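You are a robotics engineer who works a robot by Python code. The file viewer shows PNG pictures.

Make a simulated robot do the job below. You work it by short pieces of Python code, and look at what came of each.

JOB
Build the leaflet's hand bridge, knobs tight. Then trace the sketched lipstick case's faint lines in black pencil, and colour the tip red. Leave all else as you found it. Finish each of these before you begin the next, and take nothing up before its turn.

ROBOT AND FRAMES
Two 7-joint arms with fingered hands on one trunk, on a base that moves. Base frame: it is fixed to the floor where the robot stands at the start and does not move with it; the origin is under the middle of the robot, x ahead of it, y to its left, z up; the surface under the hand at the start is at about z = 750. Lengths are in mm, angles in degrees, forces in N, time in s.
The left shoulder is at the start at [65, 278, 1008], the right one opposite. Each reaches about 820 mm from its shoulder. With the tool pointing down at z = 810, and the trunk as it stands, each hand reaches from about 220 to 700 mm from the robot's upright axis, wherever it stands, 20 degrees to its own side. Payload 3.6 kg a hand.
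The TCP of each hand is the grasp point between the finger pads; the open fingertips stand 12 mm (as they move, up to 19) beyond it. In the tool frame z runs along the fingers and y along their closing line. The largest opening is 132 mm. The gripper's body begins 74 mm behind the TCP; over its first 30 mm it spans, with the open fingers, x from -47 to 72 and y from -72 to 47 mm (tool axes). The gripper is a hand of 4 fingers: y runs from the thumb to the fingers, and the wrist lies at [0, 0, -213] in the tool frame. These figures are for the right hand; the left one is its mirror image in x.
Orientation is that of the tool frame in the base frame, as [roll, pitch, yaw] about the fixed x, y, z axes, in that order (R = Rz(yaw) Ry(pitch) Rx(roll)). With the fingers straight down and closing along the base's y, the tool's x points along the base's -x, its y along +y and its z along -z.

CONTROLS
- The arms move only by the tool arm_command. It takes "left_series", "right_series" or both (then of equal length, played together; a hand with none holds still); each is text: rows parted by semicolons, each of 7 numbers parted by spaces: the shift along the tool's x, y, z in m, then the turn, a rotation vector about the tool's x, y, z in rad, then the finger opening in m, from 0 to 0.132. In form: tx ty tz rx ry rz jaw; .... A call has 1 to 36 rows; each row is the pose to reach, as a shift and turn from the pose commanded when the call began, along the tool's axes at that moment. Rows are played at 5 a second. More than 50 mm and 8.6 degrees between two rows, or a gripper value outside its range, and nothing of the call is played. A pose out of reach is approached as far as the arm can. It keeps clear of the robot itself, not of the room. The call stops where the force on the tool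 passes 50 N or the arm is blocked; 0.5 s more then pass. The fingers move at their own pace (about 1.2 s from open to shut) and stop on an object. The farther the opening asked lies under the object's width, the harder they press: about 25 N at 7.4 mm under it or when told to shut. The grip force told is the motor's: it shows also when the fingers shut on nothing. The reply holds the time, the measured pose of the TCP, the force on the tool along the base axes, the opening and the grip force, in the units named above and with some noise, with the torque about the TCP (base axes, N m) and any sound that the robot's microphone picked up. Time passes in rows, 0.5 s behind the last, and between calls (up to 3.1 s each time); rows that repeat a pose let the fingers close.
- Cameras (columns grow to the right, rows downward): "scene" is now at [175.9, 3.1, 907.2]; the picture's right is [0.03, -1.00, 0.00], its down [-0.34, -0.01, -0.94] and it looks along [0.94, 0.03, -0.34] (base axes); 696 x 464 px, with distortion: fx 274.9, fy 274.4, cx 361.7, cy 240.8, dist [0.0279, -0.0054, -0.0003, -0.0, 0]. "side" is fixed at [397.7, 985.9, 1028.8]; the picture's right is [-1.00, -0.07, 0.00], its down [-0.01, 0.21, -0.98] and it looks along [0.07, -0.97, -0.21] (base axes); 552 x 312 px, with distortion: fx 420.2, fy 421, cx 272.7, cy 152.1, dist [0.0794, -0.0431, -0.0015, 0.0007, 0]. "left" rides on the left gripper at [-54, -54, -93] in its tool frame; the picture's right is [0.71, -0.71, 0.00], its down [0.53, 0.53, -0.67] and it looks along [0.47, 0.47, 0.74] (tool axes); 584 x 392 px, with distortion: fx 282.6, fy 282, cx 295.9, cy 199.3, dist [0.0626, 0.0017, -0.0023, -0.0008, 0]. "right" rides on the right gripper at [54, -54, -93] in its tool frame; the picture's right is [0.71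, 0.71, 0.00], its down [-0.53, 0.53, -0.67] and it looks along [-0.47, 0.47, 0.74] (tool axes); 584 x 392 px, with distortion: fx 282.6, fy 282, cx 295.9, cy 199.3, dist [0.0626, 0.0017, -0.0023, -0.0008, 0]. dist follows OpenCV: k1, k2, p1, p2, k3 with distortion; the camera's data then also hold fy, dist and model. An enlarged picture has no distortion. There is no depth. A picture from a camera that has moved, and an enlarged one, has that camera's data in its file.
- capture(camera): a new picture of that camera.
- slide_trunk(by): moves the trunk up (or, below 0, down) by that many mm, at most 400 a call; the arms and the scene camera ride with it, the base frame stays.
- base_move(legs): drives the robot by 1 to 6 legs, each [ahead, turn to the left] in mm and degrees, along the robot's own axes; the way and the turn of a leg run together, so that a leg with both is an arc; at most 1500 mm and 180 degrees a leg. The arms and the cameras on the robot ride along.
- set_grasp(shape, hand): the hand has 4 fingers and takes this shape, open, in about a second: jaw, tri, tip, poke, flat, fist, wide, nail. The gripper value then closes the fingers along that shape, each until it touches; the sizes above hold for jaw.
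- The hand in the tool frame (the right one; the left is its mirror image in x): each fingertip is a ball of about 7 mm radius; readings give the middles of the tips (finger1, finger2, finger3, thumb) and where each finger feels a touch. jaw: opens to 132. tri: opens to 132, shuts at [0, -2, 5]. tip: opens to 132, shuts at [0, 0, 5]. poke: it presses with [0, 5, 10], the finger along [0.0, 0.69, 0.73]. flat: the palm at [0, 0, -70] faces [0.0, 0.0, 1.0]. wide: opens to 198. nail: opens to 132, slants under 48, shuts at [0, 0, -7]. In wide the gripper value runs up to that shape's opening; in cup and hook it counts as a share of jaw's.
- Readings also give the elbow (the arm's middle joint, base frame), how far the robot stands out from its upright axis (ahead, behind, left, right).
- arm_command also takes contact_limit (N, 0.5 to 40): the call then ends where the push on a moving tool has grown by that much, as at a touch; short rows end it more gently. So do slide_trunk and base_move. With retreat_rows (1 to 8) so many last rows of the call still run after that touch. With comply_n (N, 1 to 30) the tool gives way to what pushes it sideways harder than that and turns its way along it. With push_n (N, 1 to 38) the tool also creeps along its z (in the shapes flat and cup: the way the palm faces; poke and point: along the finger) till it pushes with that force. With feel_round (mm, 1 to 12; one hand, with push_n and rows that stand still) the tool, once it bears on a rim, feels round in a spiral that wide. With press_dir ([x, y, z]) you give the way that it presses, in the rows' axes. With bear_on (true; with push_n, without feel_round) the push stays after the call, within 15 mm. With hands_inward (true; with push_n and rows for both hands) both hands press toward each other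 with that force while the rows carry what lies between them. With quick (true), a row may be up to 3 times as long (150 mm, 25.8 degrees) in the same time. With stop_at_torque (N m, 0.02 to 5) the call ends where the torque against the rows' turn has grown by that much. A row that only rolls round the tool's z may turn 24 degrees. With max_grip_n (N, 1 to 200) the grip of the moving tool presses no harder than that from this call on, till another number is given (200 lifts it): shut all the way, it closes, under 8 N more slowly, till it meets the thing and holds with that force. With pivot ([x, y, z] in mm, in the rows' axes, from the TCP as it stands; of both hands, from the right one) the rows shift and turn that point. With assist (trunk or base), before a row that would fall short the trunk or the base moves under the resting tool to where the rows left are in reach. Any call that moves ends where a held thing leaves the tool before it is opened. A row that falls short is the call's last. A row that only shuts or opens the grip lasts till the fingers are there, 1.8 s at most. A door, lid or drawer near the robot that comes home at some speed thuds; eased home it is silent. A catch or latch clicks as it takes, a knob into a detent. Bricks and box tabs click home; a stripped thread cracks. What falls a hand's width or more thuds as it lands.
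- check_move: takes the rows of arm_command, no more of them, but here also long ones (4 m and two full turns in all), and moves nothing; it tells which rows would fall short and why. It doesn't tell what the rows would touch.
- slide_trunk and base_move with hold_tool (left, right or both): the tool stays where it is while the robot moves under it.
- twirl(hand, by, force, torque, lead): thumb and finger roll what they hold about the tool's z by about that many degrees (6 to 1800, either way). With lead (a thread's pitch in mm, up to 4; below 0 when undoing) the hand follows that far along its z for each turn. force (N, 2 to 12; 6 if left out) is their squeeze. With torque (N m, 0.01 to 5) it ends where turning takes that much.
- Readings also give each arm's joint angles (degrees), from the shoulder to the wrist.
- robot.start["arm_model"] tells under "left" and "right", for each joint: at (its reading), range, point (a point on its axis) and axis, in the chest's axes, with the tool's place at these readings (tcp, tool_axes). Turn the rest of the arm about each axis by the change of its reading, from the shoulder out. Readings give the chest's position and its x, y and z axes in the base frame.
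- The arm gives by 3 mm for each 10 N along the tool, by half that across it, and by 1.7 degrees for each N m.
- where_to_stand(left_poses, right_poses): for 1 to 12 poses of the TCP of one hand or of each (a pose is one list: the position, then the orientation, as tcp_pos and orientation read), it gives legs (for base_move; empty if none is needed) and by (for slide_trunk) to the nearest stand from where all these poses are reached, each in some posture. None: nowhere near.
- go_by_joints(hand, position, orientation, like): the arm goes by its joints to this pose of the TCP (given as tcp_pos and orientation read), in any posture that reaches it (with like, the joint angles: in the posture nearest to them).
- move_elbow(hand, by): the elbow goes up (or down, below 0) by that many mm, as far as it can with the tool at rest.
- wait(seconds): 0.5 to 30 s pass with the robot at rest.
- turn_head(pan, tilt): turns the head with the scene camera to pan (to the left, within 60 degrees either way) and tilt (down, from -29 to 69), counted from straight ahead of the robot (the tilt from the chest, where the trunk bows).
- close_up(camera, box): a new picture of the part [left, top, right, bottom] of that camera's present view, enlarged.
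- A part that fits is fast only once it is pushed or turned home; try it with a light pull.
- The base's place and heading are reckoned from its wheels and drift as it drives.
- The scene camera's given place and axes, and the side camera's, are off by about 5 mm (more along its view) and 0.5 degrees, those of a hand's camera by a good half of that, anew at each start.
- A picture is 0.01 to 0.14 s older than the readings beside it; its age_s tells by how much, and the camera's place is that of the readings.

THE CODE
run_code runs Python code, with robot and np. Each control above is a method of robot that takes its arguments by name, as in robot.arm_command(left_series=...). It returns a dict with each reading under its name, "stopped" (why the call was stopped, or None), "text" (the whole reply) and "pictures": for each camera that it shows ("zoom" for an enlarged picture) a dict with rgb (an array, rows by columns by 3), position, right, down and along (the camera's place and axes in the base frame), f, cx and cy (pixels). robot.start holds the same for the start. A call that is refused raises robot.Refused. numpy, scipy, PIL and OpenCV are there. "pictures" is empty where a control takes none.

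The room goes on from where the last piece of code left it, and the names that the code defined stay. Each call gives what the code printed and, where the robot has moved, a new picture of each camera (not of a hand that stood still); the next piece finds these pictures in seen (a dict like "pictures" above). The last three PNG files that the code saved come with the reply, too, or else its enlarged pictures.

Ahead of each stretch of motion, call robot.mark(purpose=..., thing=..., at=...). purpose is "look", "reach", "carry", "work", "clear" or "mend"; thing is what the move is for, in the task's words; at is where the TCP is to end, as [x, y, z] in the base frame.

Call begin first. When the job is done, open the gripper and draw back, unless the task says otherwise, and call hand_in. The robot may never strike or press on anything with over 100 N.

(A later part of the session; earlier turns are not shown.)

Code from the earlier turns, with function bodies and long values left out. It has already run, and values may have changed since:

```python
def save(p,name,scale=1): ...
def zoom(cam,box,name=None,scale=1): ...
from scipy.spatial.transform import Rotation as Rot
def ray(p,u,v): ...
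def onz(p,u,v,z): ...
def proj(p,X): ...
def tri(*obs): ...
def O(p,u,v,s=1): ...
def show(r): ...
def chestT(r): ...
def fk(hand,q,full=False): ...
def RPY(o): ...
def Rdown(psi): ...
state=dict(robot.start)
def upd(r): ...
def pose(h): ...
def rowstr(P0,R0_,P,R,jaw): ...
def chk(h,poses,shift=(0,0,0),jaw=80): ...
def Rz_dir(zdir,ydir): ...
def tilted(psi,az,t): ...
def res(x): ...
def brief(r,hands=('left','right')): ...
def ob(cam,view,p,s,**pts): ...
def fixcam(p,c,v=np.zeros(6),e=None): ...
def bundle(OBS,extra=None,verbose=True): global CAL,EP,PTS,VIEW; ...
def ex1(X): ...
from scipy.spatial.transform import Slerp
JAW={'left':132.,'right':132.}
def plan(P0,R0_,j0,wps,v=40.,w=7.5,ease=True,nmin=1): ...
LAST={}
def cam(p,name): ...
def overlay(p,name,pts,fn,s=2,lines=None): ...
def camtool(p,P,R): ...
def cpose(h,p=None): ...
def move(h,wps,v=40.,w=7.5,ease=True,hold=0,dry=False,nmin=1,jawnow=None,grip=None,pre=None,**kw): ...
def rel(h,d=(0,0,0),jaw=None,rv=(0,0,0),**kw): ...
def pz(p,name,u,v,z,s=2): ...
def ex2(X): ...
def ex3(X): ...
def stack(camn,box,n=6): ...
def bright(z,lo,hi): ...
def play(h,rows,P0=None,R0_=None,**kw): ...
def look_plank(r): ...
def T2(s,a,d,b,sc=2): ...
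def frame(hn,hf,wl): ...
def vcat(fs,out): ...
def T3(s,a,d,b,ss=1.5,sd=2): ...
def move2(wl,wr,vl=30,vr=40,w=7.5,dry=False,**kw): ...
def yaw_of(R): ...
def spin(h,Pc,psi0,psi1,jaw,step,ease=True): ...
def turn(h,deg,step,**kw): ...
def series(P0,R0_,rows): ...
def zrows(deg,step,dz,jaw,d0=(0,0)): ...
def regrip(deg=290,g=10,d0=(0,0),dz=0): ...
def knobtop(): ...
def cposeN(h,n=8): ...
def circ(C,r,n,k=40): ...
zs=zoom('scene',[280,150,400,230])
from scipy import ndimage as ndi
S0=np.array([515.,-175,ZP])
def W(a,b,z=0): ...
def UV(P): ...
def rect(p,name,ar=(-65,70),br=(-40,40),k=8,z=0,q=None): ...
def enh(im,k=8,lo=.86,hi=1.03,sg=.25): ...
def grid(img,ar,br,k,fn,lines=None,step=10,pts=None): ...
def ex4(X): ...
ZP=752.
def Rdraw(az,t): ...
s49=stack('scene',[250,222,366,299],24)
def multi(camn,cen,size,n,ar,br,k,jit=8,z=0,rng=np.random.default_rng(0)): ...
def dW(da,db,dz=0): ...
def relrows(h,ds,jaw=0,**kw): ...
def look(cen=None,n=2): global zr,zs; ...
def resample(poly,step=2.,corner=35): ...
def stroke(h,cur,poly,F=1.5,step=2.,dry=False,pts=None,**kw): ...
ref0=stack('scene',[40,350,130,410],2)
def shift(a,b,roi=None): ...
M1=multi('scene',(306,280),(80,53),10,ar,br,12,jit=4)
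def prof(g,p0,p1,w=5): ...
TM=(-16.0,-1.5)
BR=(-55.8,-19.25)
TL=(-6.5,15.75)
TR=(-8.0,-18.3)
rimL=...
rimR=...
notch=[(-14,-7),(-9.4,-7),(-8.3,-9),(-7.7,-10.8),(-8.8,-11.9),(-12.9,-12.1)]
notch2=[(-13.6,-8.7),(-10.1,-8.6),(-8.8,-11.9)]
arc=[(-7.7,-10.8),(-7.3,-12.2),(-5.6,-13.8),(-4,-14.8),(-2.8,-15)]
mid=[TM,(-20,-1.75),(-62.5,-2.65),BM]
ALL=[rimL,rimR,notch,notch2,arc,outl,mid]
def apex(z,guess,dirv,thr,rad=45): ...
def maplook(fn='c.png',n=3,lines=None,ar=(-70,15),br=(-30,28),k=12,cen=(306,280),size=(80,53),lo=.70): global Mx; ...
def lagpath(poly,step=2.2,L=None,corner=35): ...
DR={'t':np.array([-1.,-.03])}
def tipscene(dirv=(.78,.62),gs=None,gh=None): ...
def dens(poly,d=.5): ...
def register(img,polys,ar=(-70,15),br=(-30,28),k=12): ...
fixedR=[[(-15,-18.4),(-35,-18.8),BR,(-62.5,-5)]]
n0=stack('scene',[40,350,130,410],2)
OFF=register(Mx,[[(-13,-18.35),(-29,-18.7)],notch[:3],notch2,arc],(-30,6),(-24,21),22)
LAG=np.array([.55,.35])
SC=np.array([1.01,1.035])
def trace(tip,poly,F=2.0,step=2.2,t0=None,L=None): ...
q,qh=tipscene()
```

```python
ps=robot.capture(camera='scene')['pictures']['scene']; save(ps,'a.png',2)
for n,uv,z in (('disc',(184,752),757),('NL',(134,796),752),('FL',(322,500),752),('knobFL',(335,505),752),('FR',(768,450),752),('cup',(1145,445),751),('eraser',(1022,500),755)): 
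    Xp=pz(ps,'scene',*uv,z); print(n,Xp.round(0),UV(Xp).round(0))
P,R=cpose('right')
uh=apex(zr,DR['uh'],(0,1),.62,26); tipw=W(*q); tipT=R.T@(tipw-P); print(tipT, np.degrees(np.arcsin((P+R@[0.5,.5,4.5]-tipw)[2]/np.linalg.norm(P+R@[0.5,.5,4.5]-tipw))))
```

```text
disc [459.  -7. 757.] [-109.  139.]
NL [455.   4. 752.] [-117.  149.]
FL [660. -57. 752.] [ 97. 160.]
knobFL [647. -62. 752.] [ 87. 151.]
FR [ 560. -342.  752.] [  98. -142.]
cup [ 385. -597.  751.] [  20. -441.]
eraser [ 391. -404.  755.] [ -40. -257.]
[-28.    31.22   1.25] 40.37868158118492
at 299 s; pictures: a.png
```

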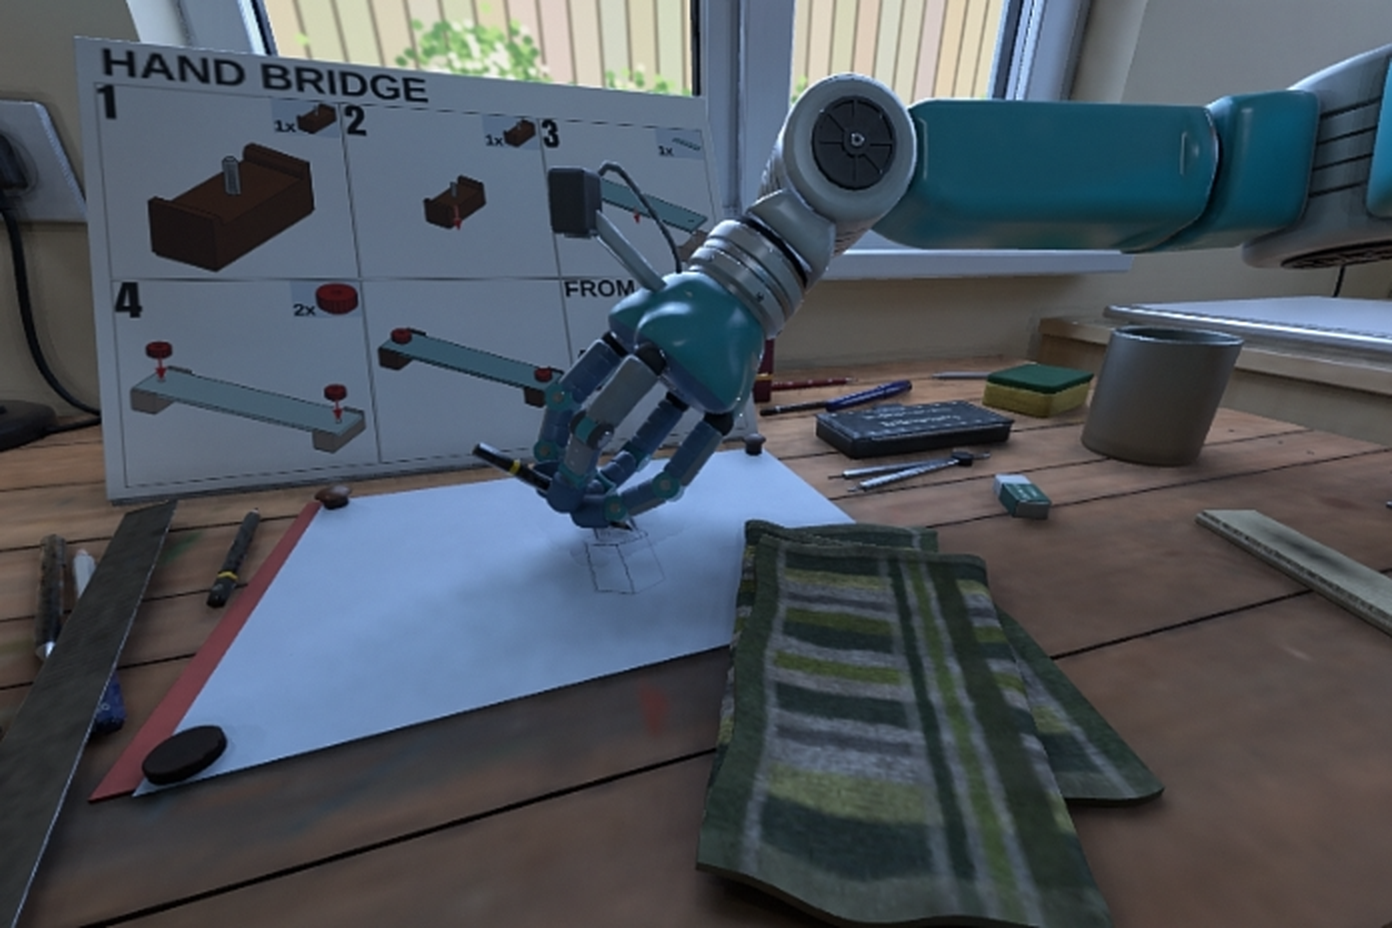

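```python
def pad(rows,n): return rows+[rows[-1]]*(n-len(rows))
def play2(a,b,Pl,Rl,Pr,Rr,dry=False,**kw):
    n=max(len(a),len(b)); a=pad(a,n); b=pad(b,n)
    if dry: print(n,robot.check_move(left_series=series(Pl,Rl,a),right_series=series(Pr,Rr,b))['text']); return
    r=upd(robot.arm_command(left_series=series(Pl,Rl,a),right_series=series(Pr,Rr,b),**kw));JAW['left']=a[-1][2];JAW['right']=b[-1][2];LAST['r']=r;brief(r)
    for h in('left','right'):
        P,R=cpose(h); print(' ',h,'cam pose',P,Rot.from_matrix(R).as_euler('xyz',degrees=True).round(2).tolist(),'| tips',r[h+'_fingertips'],r.get(h+'_touch'),'elbow',r[h+'_elbow'])
    return r
o,d=ray(cam(ps,'scene'),588,168); c=np.array([385,-597]); t=np.linalg.norm(c-o[:2])/np.linalg.norm(d[:2]); print('cup top',o+t*d)
Pl,Rl=cpose('left'); Pr,Rr=cpose('right')
PH=W(45,115,16.5); RH=Rdown(250)
rowsL=plan(Pl,Rl,60,[([585,40,875],RH,40),(PH+[0,0,35],RH,40),(PH,RH,40)],42,7)
TT=62; Rt=Rot.from_rotvec(np.radians(TT-45)*np.array([np.sin(np.radians(80)),-np.cos(np.radians(80)),0])).as_matrix()
tw=Pr+Rr@tipT
rowsR=[(Pr+dW(0,-.5,1.2),Rr,0),(Pr+dW(0,-1,3.5),Rr,0)]
for k in np.linspace(0,1,9)[1:]:
    s=k*k*(3-2*k); Rk=Slerp([0,1],Rot.from_matrix([Rr,Rt@Rr]))(s).as_matrix(); rowsR.append((tw+dW(-.5*s,-1-2*s,5.5+1.5*np.sin(np.pi*s))-Rk@tipT,Rk,0))
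print(rowsR[-1][0],rowsR[-1][1][:,2],rowsR[-1][0]-213*rowsR[-1][1][:,2])
for x in rowsL: print(x[0].round(0),end=' ')
play2(rowsL,rowsR,Pl,Rl,Pr,Rr,dry=True)
```

```text
cup top [ 388.37 -596.19  837.35]
[ 507.2  -174.86  795.01] [ 0.15  0.87 -0.47] [ 476.28 -360.08  895.54]
[544. 332. 879.] [550. 293. 879.] [555. 254. 878.] [560. 215. 878.] [566. 176. 877.] [571. 138. 876.] [577.  99. 876.] [582.  60. 874.] [587.  23. 864.] [590. -12. 845.] [593. -45. 825.] [596. -77. 803.] [596. -82. 778.] [596. -82. 768.] 14 every row is in reach
left fingertips at the last pose, as now bent (base frame): [[608.0, -48.0, 762.0], [562.0, -70.0, 762.0], [583.0, -117.0, 762.0], [630.0, -94.0, 763.0]]
right fingertips at the last pose, as now bent (base frame): [[517.0, -168.0, 800.0], [515.0, -175.0, 787.0], [502.0, -173.0, 789.0], [503.0, -168.0, 799.0]]
at 299 s; pictures: scene, side
```

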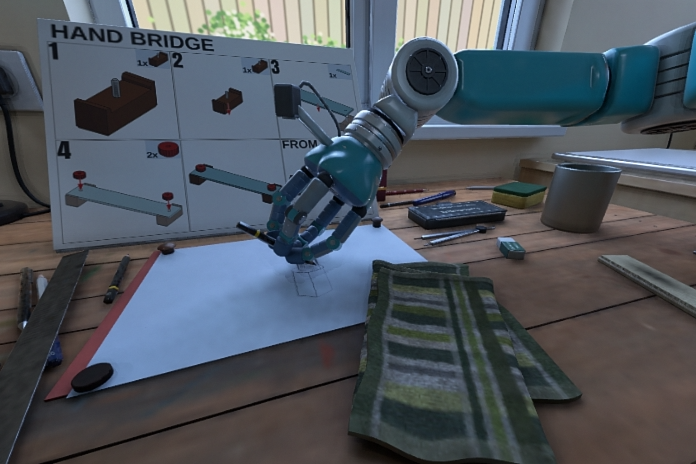

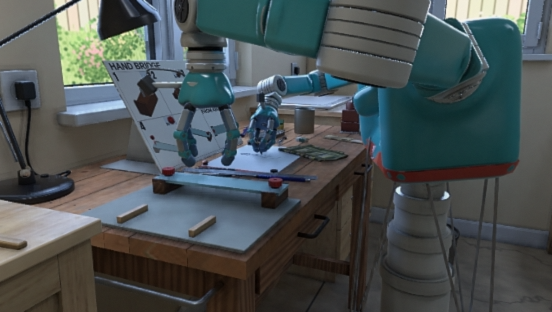

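```python
PH=W(45,115,18.5)
rowsL=plan(Pl,Rl,60,[([585,40,875],RH,40),(PH+[0,0,35],RH,40),(PH+[0,0,2],RH,40)],42,7)+[(PH,RH,40)]
robot.mark(purpose='mend',thing='sheet with the sketch (hold it still)',at=PH.round().tolist())
r=play2(rowsL,rowsR,Pl,Rl,Pr,Rr)
print(r['chest position'])
def look(cen=None,n=2,hb=[240,215,340,282]):
    global zr,zs
    zr=stack('right',hb,n); 
    P,R=cpose('right'); c=proj(cam(robot.capture(camera='scene')['pictures']['scene'],'scene'),P+R@tipT if cen is None else cen)[0]
    zs=stack('scene',[int(c[0]-45),int(c[1]-24),int(c[0]+45),int(c[1]+36)],n)
    save(bright(zr,0,230),'a.png',2); save(bright(zs,0,220),'b.png',2)
look()
```

```text
t=302.2 stopped=None
left pos [597.9, -82.3, 767.1] ori [180.0, -0.1, -110.2] F [0.2, -0.3, -1.2] M [0.0, 0.0, -0.02] w 39.5 gf 0.1
right pos [508.0, -174.6, 795.4] ori [-126.6, -38.5, 15.2] F [0.4, -0.8, 0.0] M [0.01, 0.01, -0.03] w 7.8 gf 24.2
  left cam pose [598.06 -84.09 767.97] [179.87, -0.26, -110.17] | tips [[-27.4, -0.6, 6.0], [0.4, 27.7, 5.4], [26.4, -0.4, 5.5], [-0.6, -26.4, 5.1]] None elbow [467.2, 176.1, 994.4]
  right cam pose [ 507.97 -174.42  795.05] [-126.77, -38.5, 15.39] | tips [[11.3, 0.7, 5.1], [1.0, 11.5, 5.0], [-8.2, -0.5, 4.1], [-0.5, -7.9, 3.9]] [[7.8, -2.2, 5.2], [-2.8, 7.9, 5.2], [-6.2, 1.8, 4.5], [2.4, -6.0, 4.6]] elbow [266.3, -560.0, 911.2]
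[129.9, 0.6, 1007.5]
at 302 s; pictures: scene, right, left, side, a.png, b.png
```

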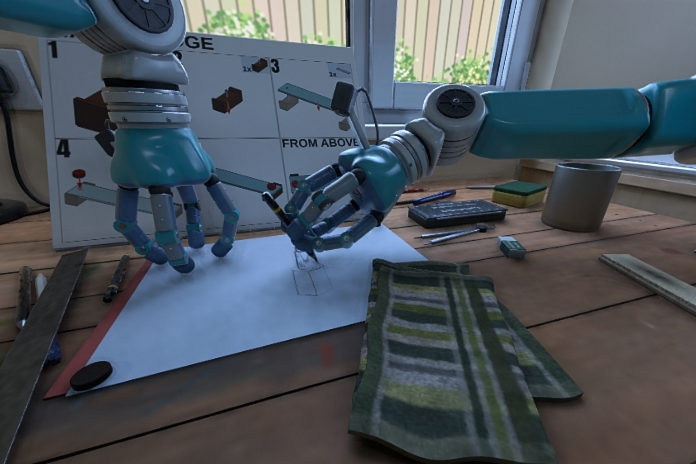

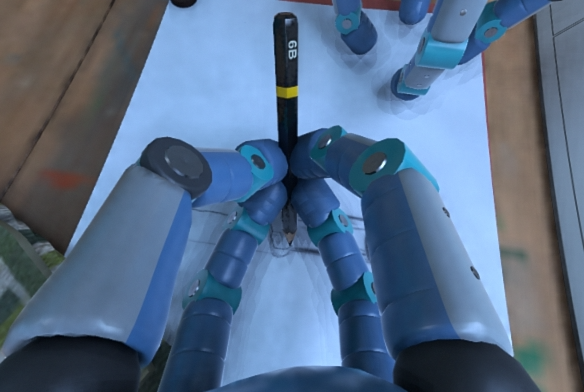

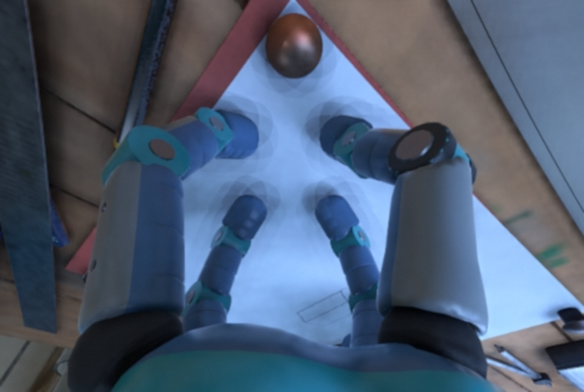

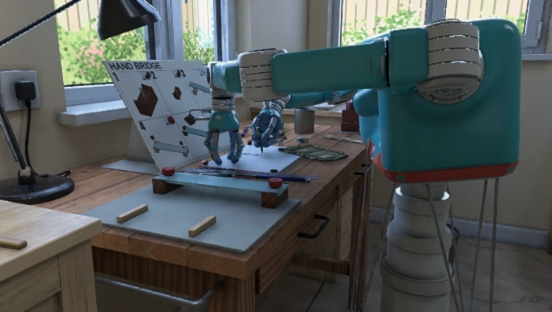

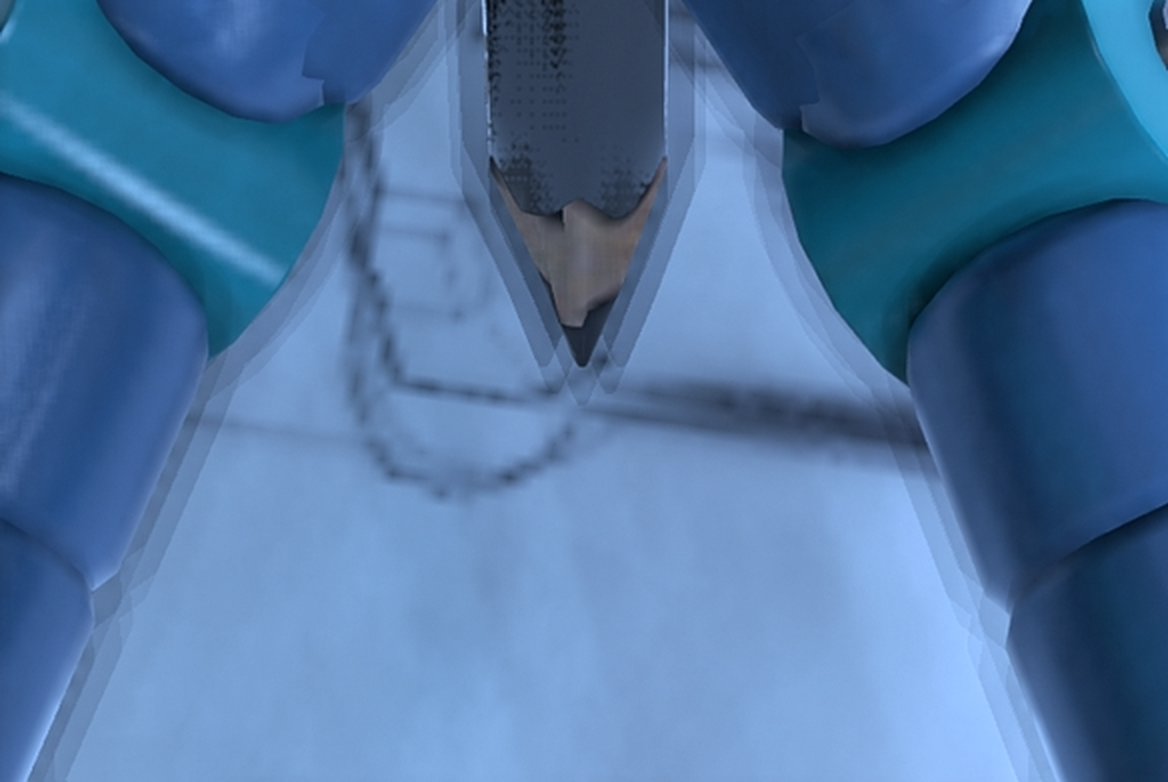

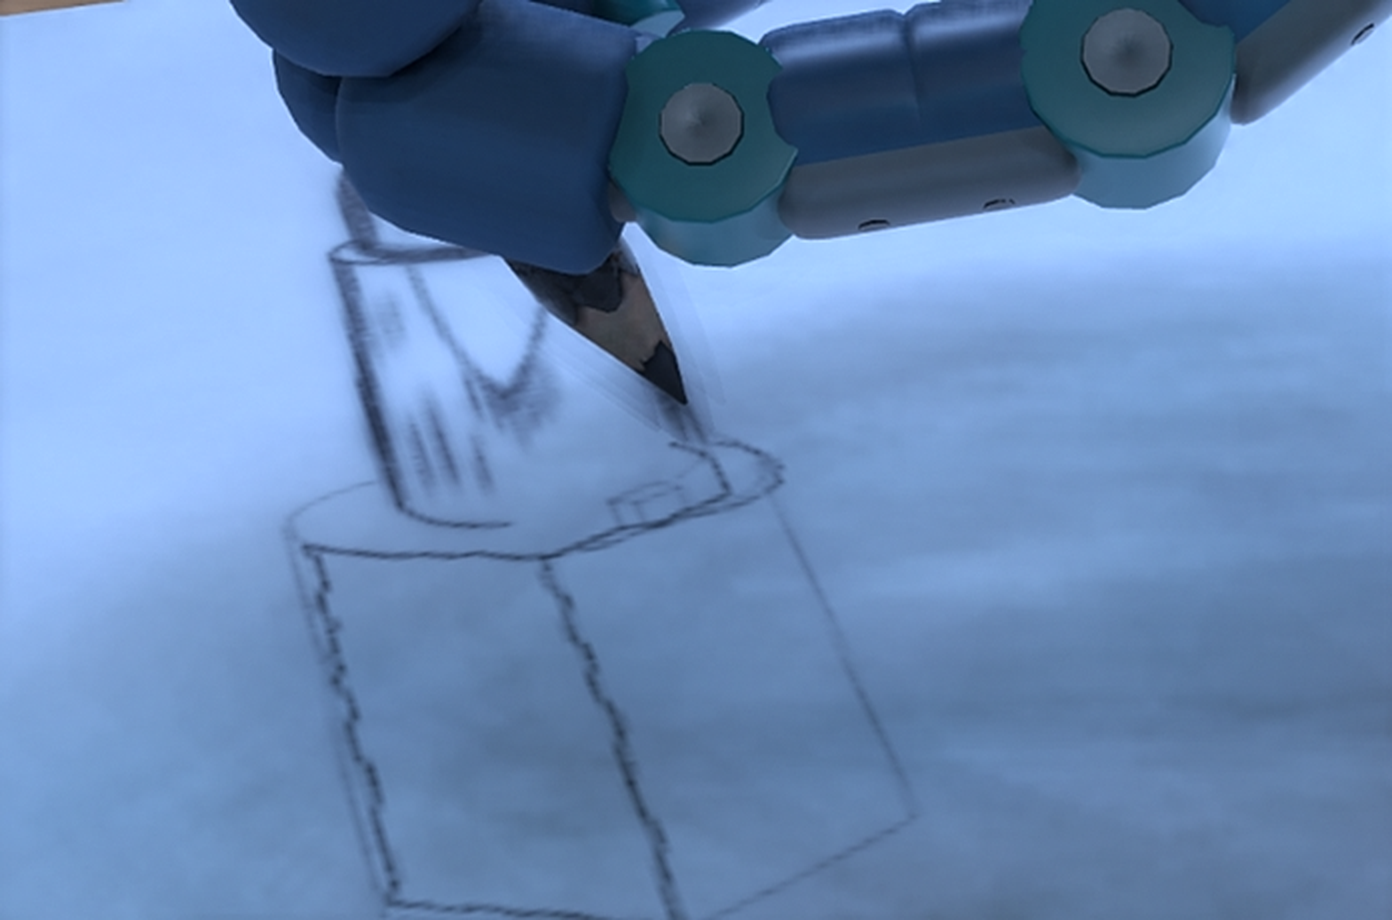

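```python
P,R=cpose('left')
robot.mark(purpose='work',thing='sheet with the sketch (hold it still)',at=(P+[0,0,-3]).round().tolist())
r=play('left',[(P,R,40)]*5,P,R,push_n=6,bear_on=True)
print({k:v for k,v in r.items() if 'press' in k or 'mean' in k})
look()
maplook(ar=(-70,15),br=(-35,23),cen=(311,280))
OFF=None
def register2(img,polys,ar,br,k,c0=(0,0),rng=1.5):
    e=ndi.gaussian_filter(enh(img,k,.7,1.03,.1),.12*k); pts=np.vstack([dens(p) for p in polys]); pc=np.array([-30.,0]); best=(1e9,)
    def val(x):
        th=np.radians(x[2]); Q=(pts-pc)@np.array([[np.cos(th),np.sin(th)],[-np.sin(th),np.cos(th)]])+pc+x[:2]
        return ndi.map_coordinates(e,[(ar[1]-Q[:,0])*k,(br[1]-Q[:,1])*k],order=1).mean()
    for da in np.arange(-rng,rng+.01,.15):
        for db in np.arange(-rng,rng+.01,.15):
            for th in (-1,-.5,0,.5,1):
                x=np.array([c0[0]+da,c0[1]+db,th]); v=val(x)
                if v<best[0]: best=(v,x)
    from scipy.optimize import minimize
    return minimize(val,best[1],method='Nelder-Mead',options=dict(initial_simplex=best[1]+np.vstack([np.zeros(3),np.eye(3)*.1]))).x.round(2)
def toimg(p,T): th=np.radians(T[2]); pc=np.array([-30.,0]); return (np.array(p,float)-pc)@np.array([[np.cos(th),np.sin(th)],[-np.sin(th),np.cos(th)]])+pc+T[:2]
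def tosk(p,T): th=np.radians(-T[2]); pc=np.array([-30.,0]); return (np.array(p,float)-pc-T[:2])@np.array([[np.cos(th),np.sin(th)],[-np.sin(th),np.cos(th)]])+pc
darkarc=[(0,8.1),(-4,7.9),(-6,7.6),(-7.6,6.6),(-9,5),(-9.9,3),(-10.4,1)]
TS=register2(Mx,[[(-15,-18.4),(-35,-18.8),BR,(-62.5,-5)],rimL[7:],notch[:3],notch2,darkarc],(-70,15),(-35,23),12,(1,-4.8)); print(TS)
grid(enh(Mx,12,.7,1.03,.08),(-70,15),(-35,23),12,'c.png',[toimg(p,TS) for p in ALL])
```

```text
t=303.7 stopped=None
left pos [596.4, -81.4, 765.1] ori [-179.9, 0.0, -110.2] F [1.0, 0.5, 6.1] M [0.07, 0.03, 0.0] w 39.8 gf 0.0
  cam pose [597.14 -82.84 764.38] [179.93, -0.12, -110.15] | tips [[-26.9, 0.3, 5.5], [-0.1, 26.4, 5.8], [26.4, -0.4, 5.5], [-0.6, -26.4, 5.1]] {'right_touch': [[8.1, -2.0, 4.8], [-2.2, 8.6, 5.4], [-6.0, 2.4, 3.6], [1.2, -5.8, 4.3]]}
{'left_mean force': [0.33, 0.46, 4.06], 'left_still pressing with': 6, 'right_mean force': [0.25, 0.2, -0.11]}
[ 0.68 -5.38 -0.1 ]
at 304 s; pictures: scene, left, side, a.png, b.png, c.png
```

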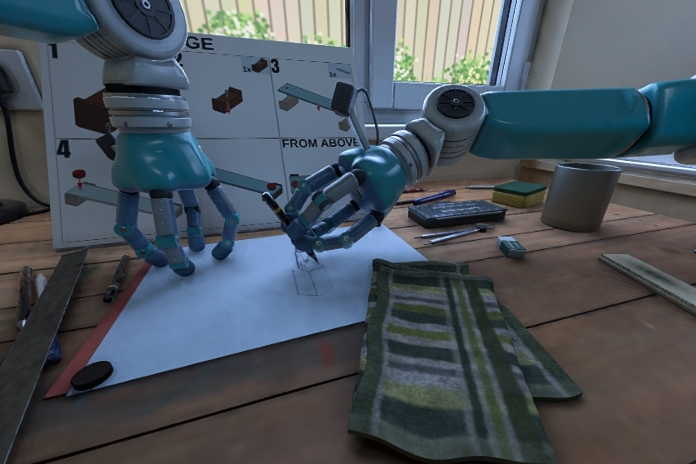

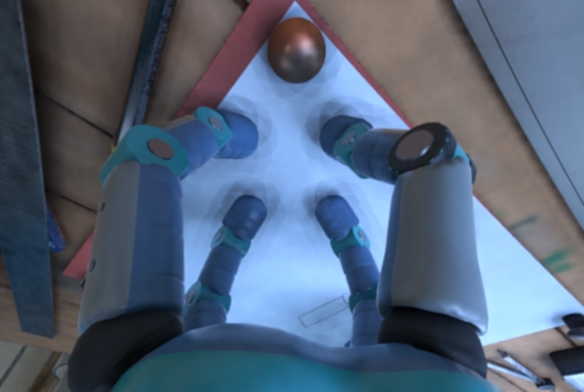

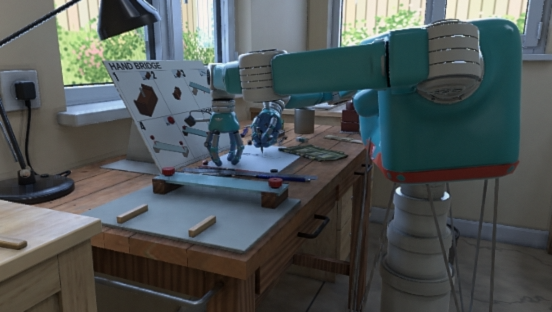

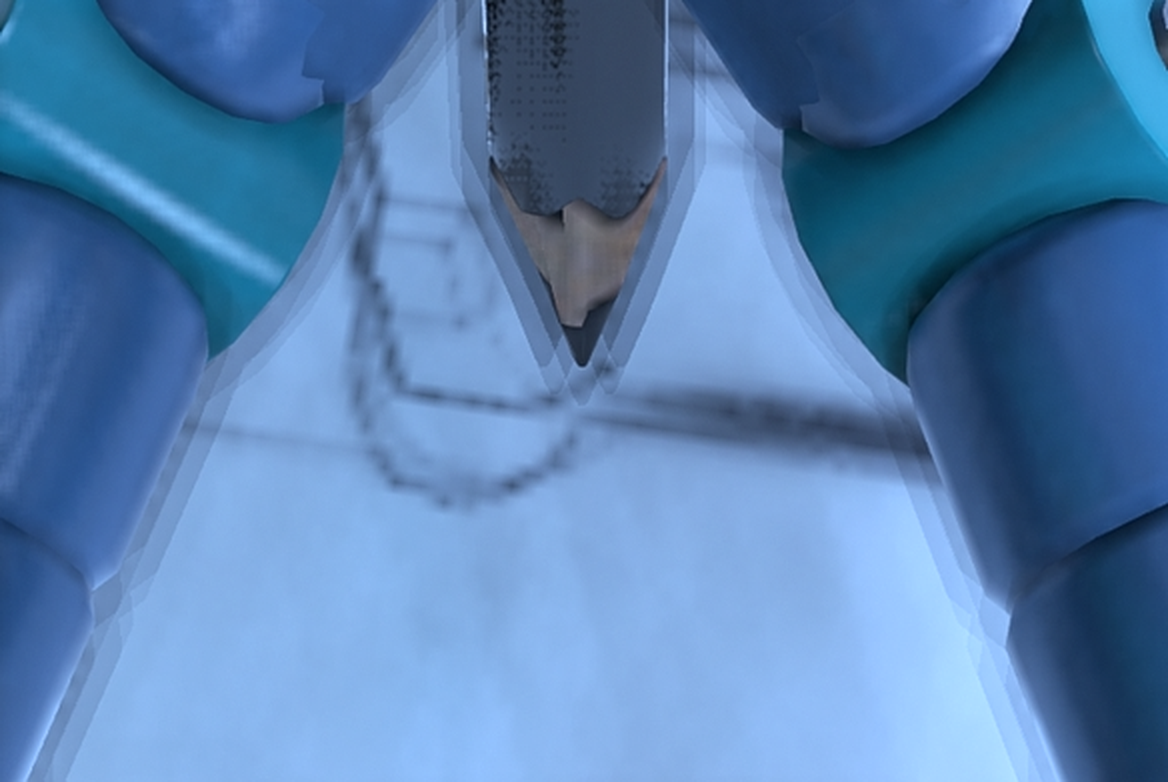

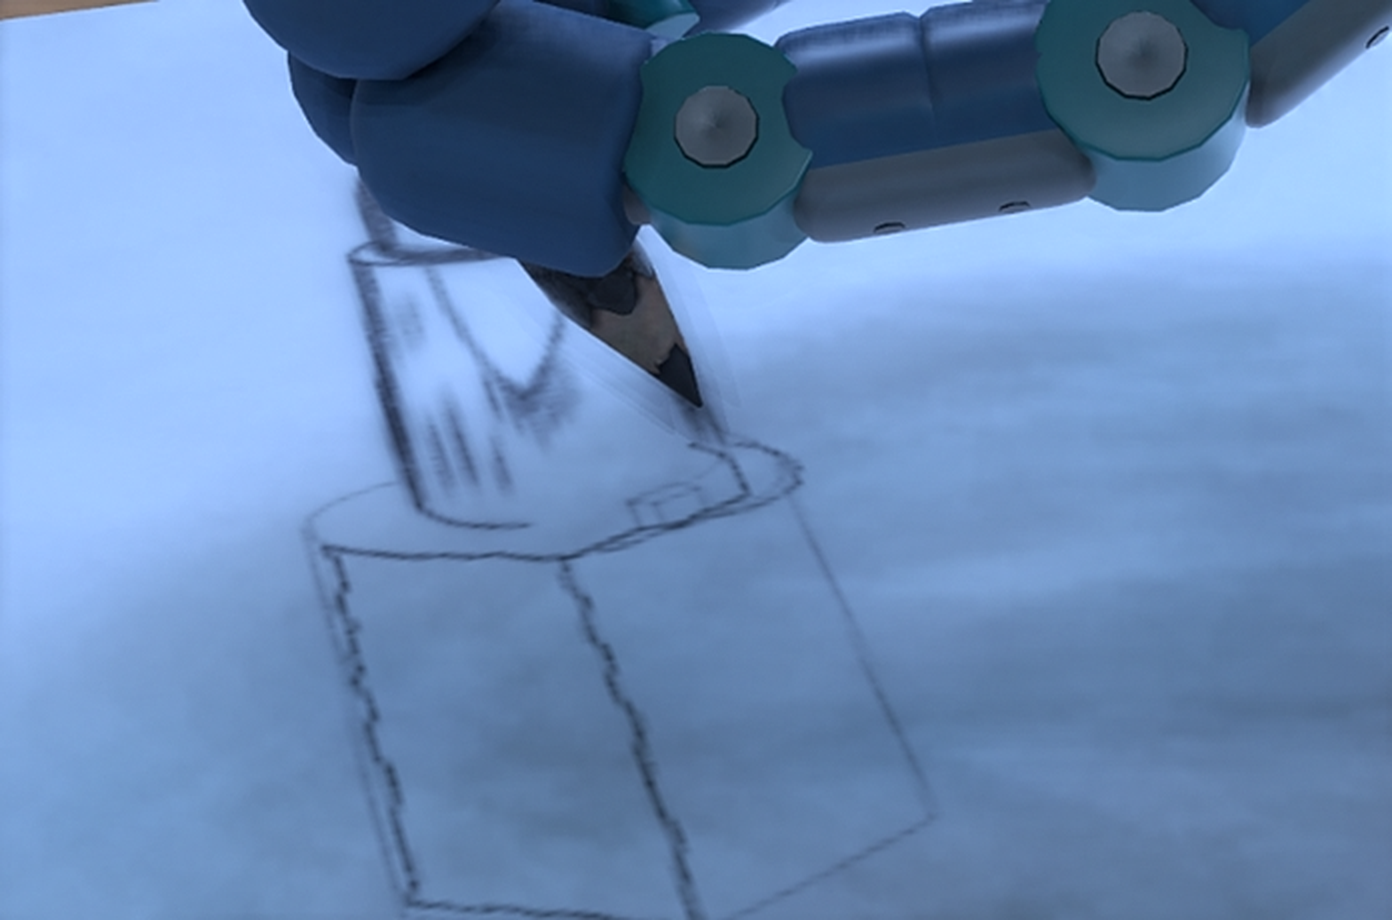

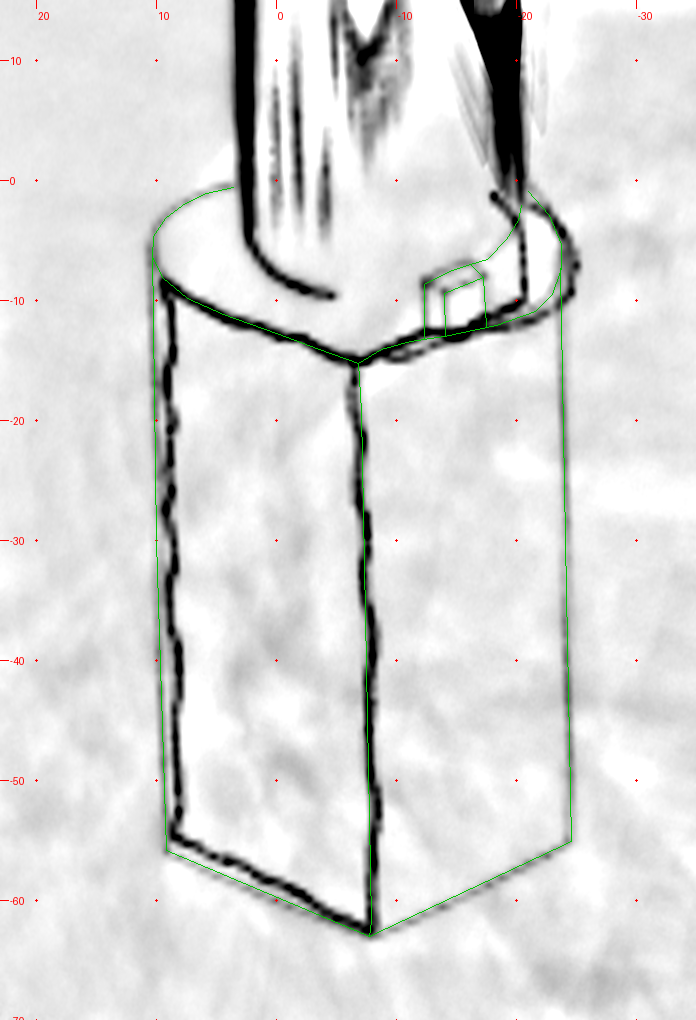

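```python
BL=(-56.9,14.5); BM=(-64.0,-2.5); BR=(-56.1,-19.3); outl=[TL,(-30.8,15.3),BL,BM,BR,(-35,-18.8),TR]; ALL=[rimL,rimR,notch,notch2,arc,outl,mid]
def hover(us,uh,fpx,fimg):
    ch=cam(zr,'right'); off=W(*fimg)-pz(zr,'right',*fpx,ZP); ch=dict(ch); ch['position']=ch['position']+off
    Xt,e=tri(O(ch,*uh,2),O(cam(zs,'scene'),*us,2)); print('tip',UV(Xt).round(2),'h',round(Xt[2]-ZP,2),e,'off',UV(S0+off).round(2)); return UV(Xt),Xt[2]-ZP
cur,h=hover((700,407),(583,366),(452,244),toimg((-10.1,-8.6),TS))
def setdown(cur,h,goal,lim=1.0):
    d=np.array(goal)-cur; print('shift',d.round(2))
    return relrows('right',[dW(*d*.7,-h*.4),dW(*d,-h+.9)]+[dW(*d,-h-k) for k in np.arange(-.4,2.7,.45)],contact_limit=lim)
assert 2<h<7
robot.mark(purpose='work',thing="lipstick case's faint lines",at=(cpose('right')[0]+[0,0,-h-1]).round().tolist())
r=setdown(cur,h,toimg((-4.0,-14.6),TS))
print({k:v for k,v in r.items() if 'press' in k or 'left_ft' in k})
look(); DR['uh']=(291,188); q,qh=tipscene(dirv=(.5,.86)); print(tosk(q,TS))
```

```text
tip [ -2.49 -18.85] h 3.68 [0.1, 0.1] off [1.69 0.13]
shift [-0.85 -1.17]
t=305.8 stopped=stopped in row 8 (right hand): the force on the tool changed by as much as was asked; the commanded pose now lies on the row's line, as far along as the tool got
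right pos [506.7, -176.1, 791.2] ori [-126.6, -38.5, 15.2] F [-0.5, 0.9, 1.6] M [-0.01, 0.0, 0.02] w 7.8 gf 24.0
  cam pose [ 505.99 -175.44  790.61] [-126.63, -38.44, 15.34] | tips [[11.3, 0.7, 5.1], [1.0, 11.5, 5.0], [-8.2, -0.5, 4.1], [-0.5, -7.9, 3.9]] {'right_touch': [[7.8, -2.5, 4.8], [-2.1, 7.6, 5.1], [-5.8, 1.9, 4.2], [2.6, -5.3, 4.2]]}
{'left_ft_force': [-0.6, 0.1, 6.1], 'left_still pressing with': 6}
scene tip px [698. 397.] -> [ -4.08 -20.36] | hand px [580. 379.] [ -5.48 -21.43]
[ -4.73 -14.94]
at 306 s; pictures: scene, right, side, a.png, b.png
```

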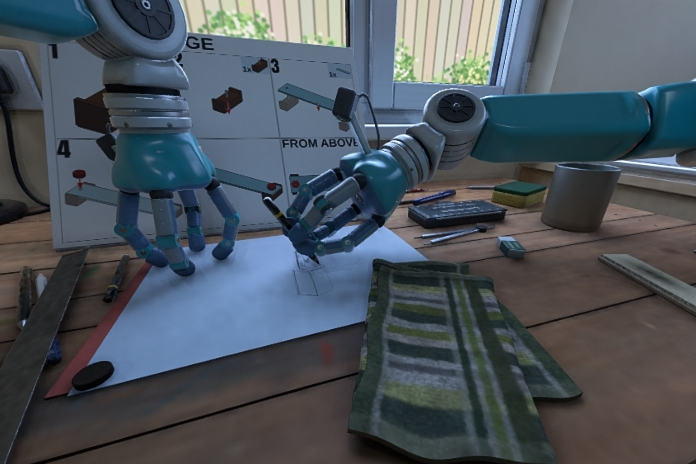

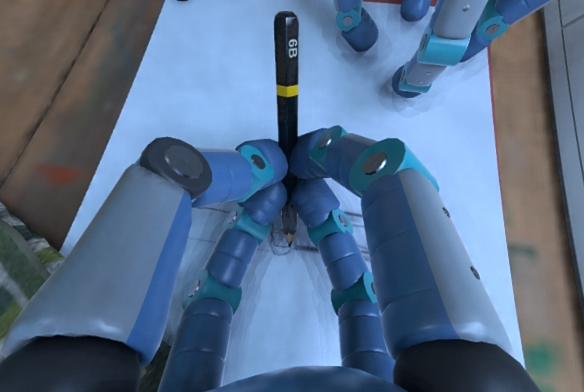

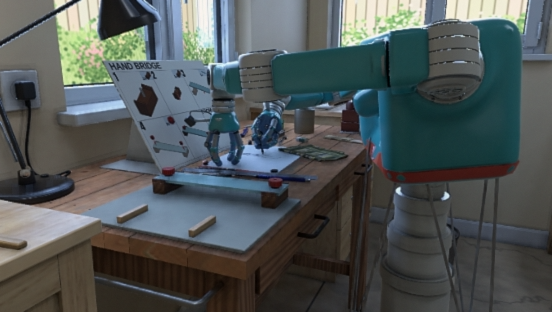

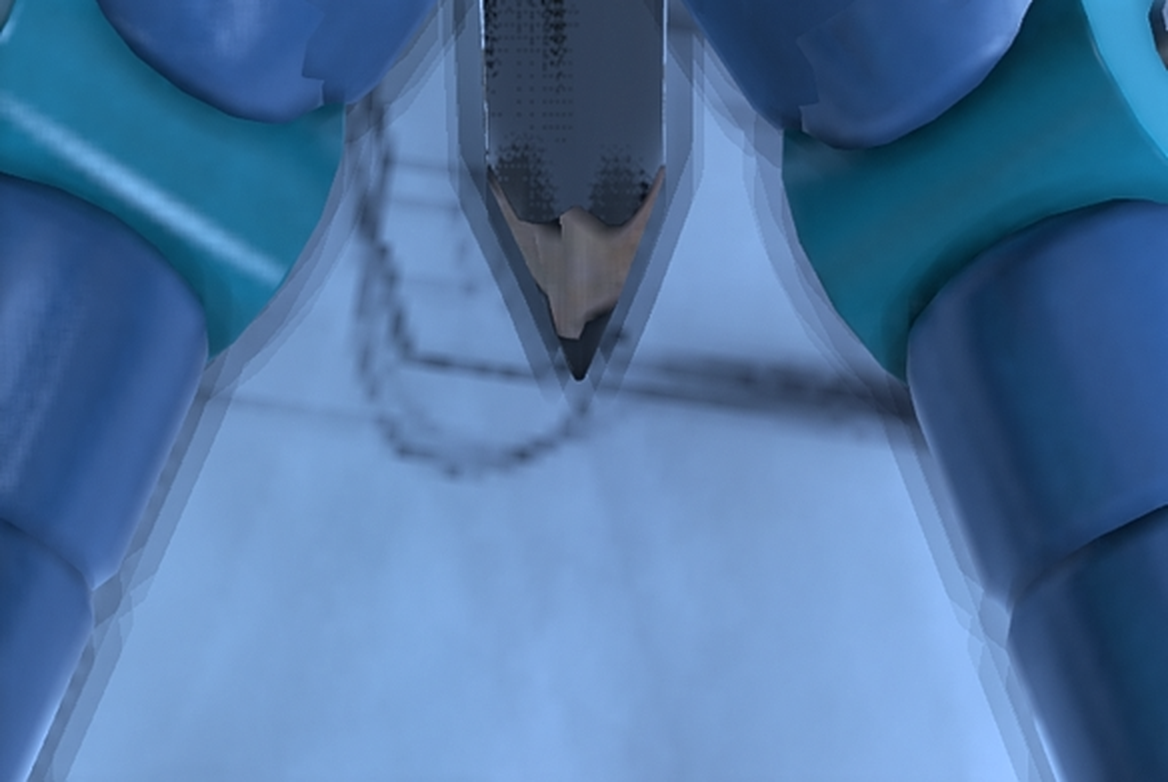

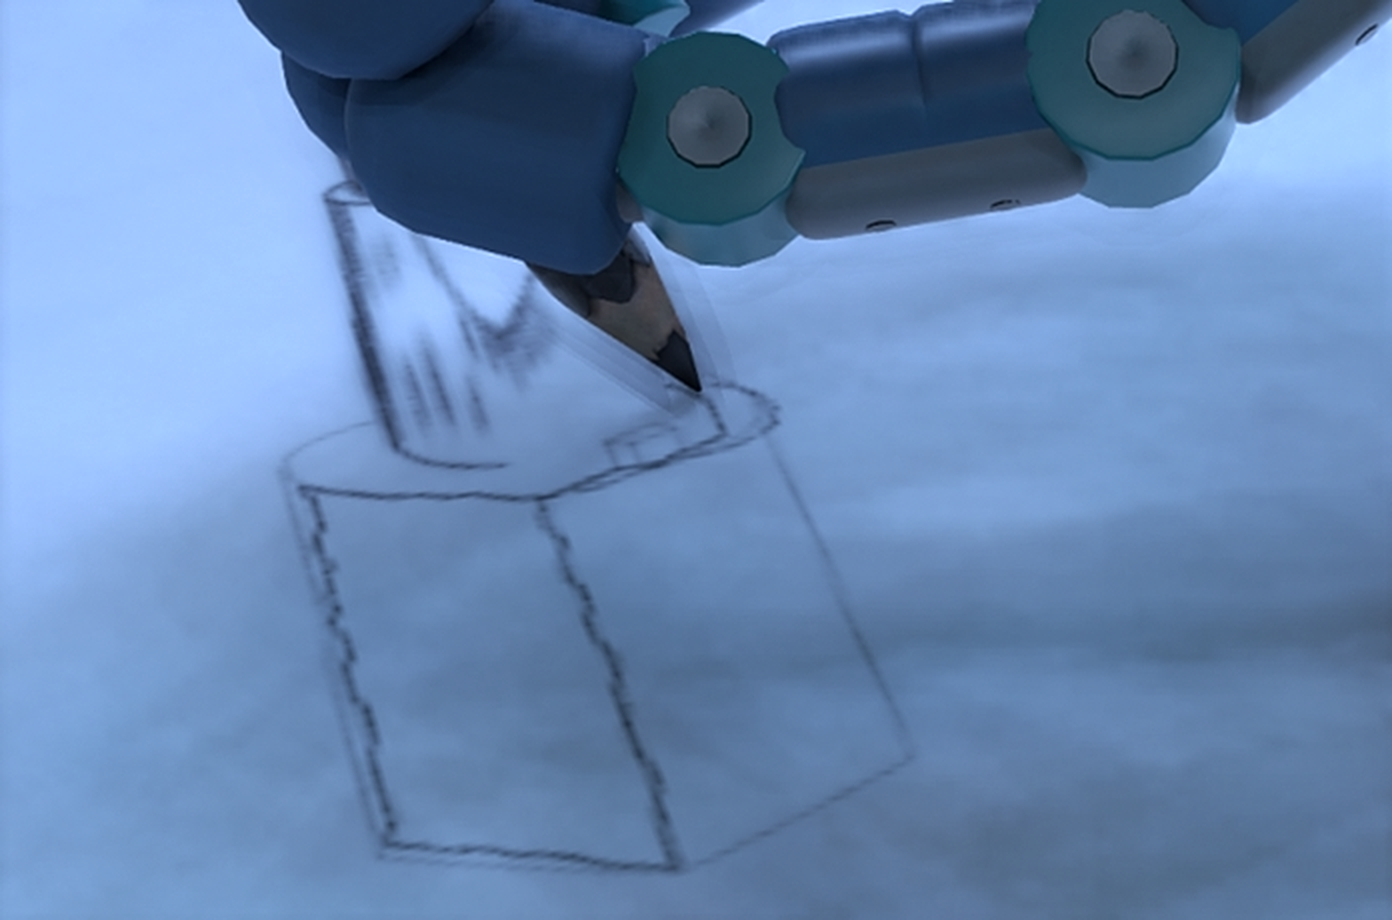

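```python
LAG=np.array([.5,.45]); SC=np.array([1.,1.])
def tipnow(px=None):
    global q
    if px is not None: q=UV(pz(zs,'scene',*px,ZP))
    return q
q=tipnow((699,391)); print(tosk(q,TS))
r=trace(q,toimg([(-5.6,-13.8),(-7.3,-12.2),(-7.7,-10.8),(-8.3,-9),(-9.4,-7),(-13.7,-7)],TS),F=1.7,step=1.5,t0=(0,0))
look(); q,qh=tipscene(dirv=(.5,.86)); print(tosk(q,TS))
maplook(ar=(-30,6),br=(-30,15),k=22,cen=(308,271),size=(60,40),lines=[toimg(p,TS) for p in ALL])
```

```text
[ -3.85 -15.16]
14 rows
t=309.1 stopped=None
right pos [499.2, -165.1, 790.8] ori [-126.7, -38.5, 15.4] F [0.7, 0.5, 2.7] M [-0.03, -0.03, 0.04] w 7.9 gf 23.6
  cam pose [ 499.88 -165.1   789.27] [-126.78, -38.57, 15.43] | tips [[11.3, 0.7, 5.1], [1.0, 11.5, 5.0], [-8.2, -0.5, 4.1], [-0.5, -7.9, 3.9]] {'right_touch': [[8.2, -2.1, 5.2], [-2.1, 8.0, 4.5], [-6.8, 1.1, 4.0], [2.2, -5.8, 3.7]]}
scene tip px [696. 377.] -> [-13.14 -13.1 ] | hand px [588. 407.] [-13.93 -15.06]
[-13.81  -7.69]
at 309 s; pictures: scene, right, side, a.png, b.png, c.png
```

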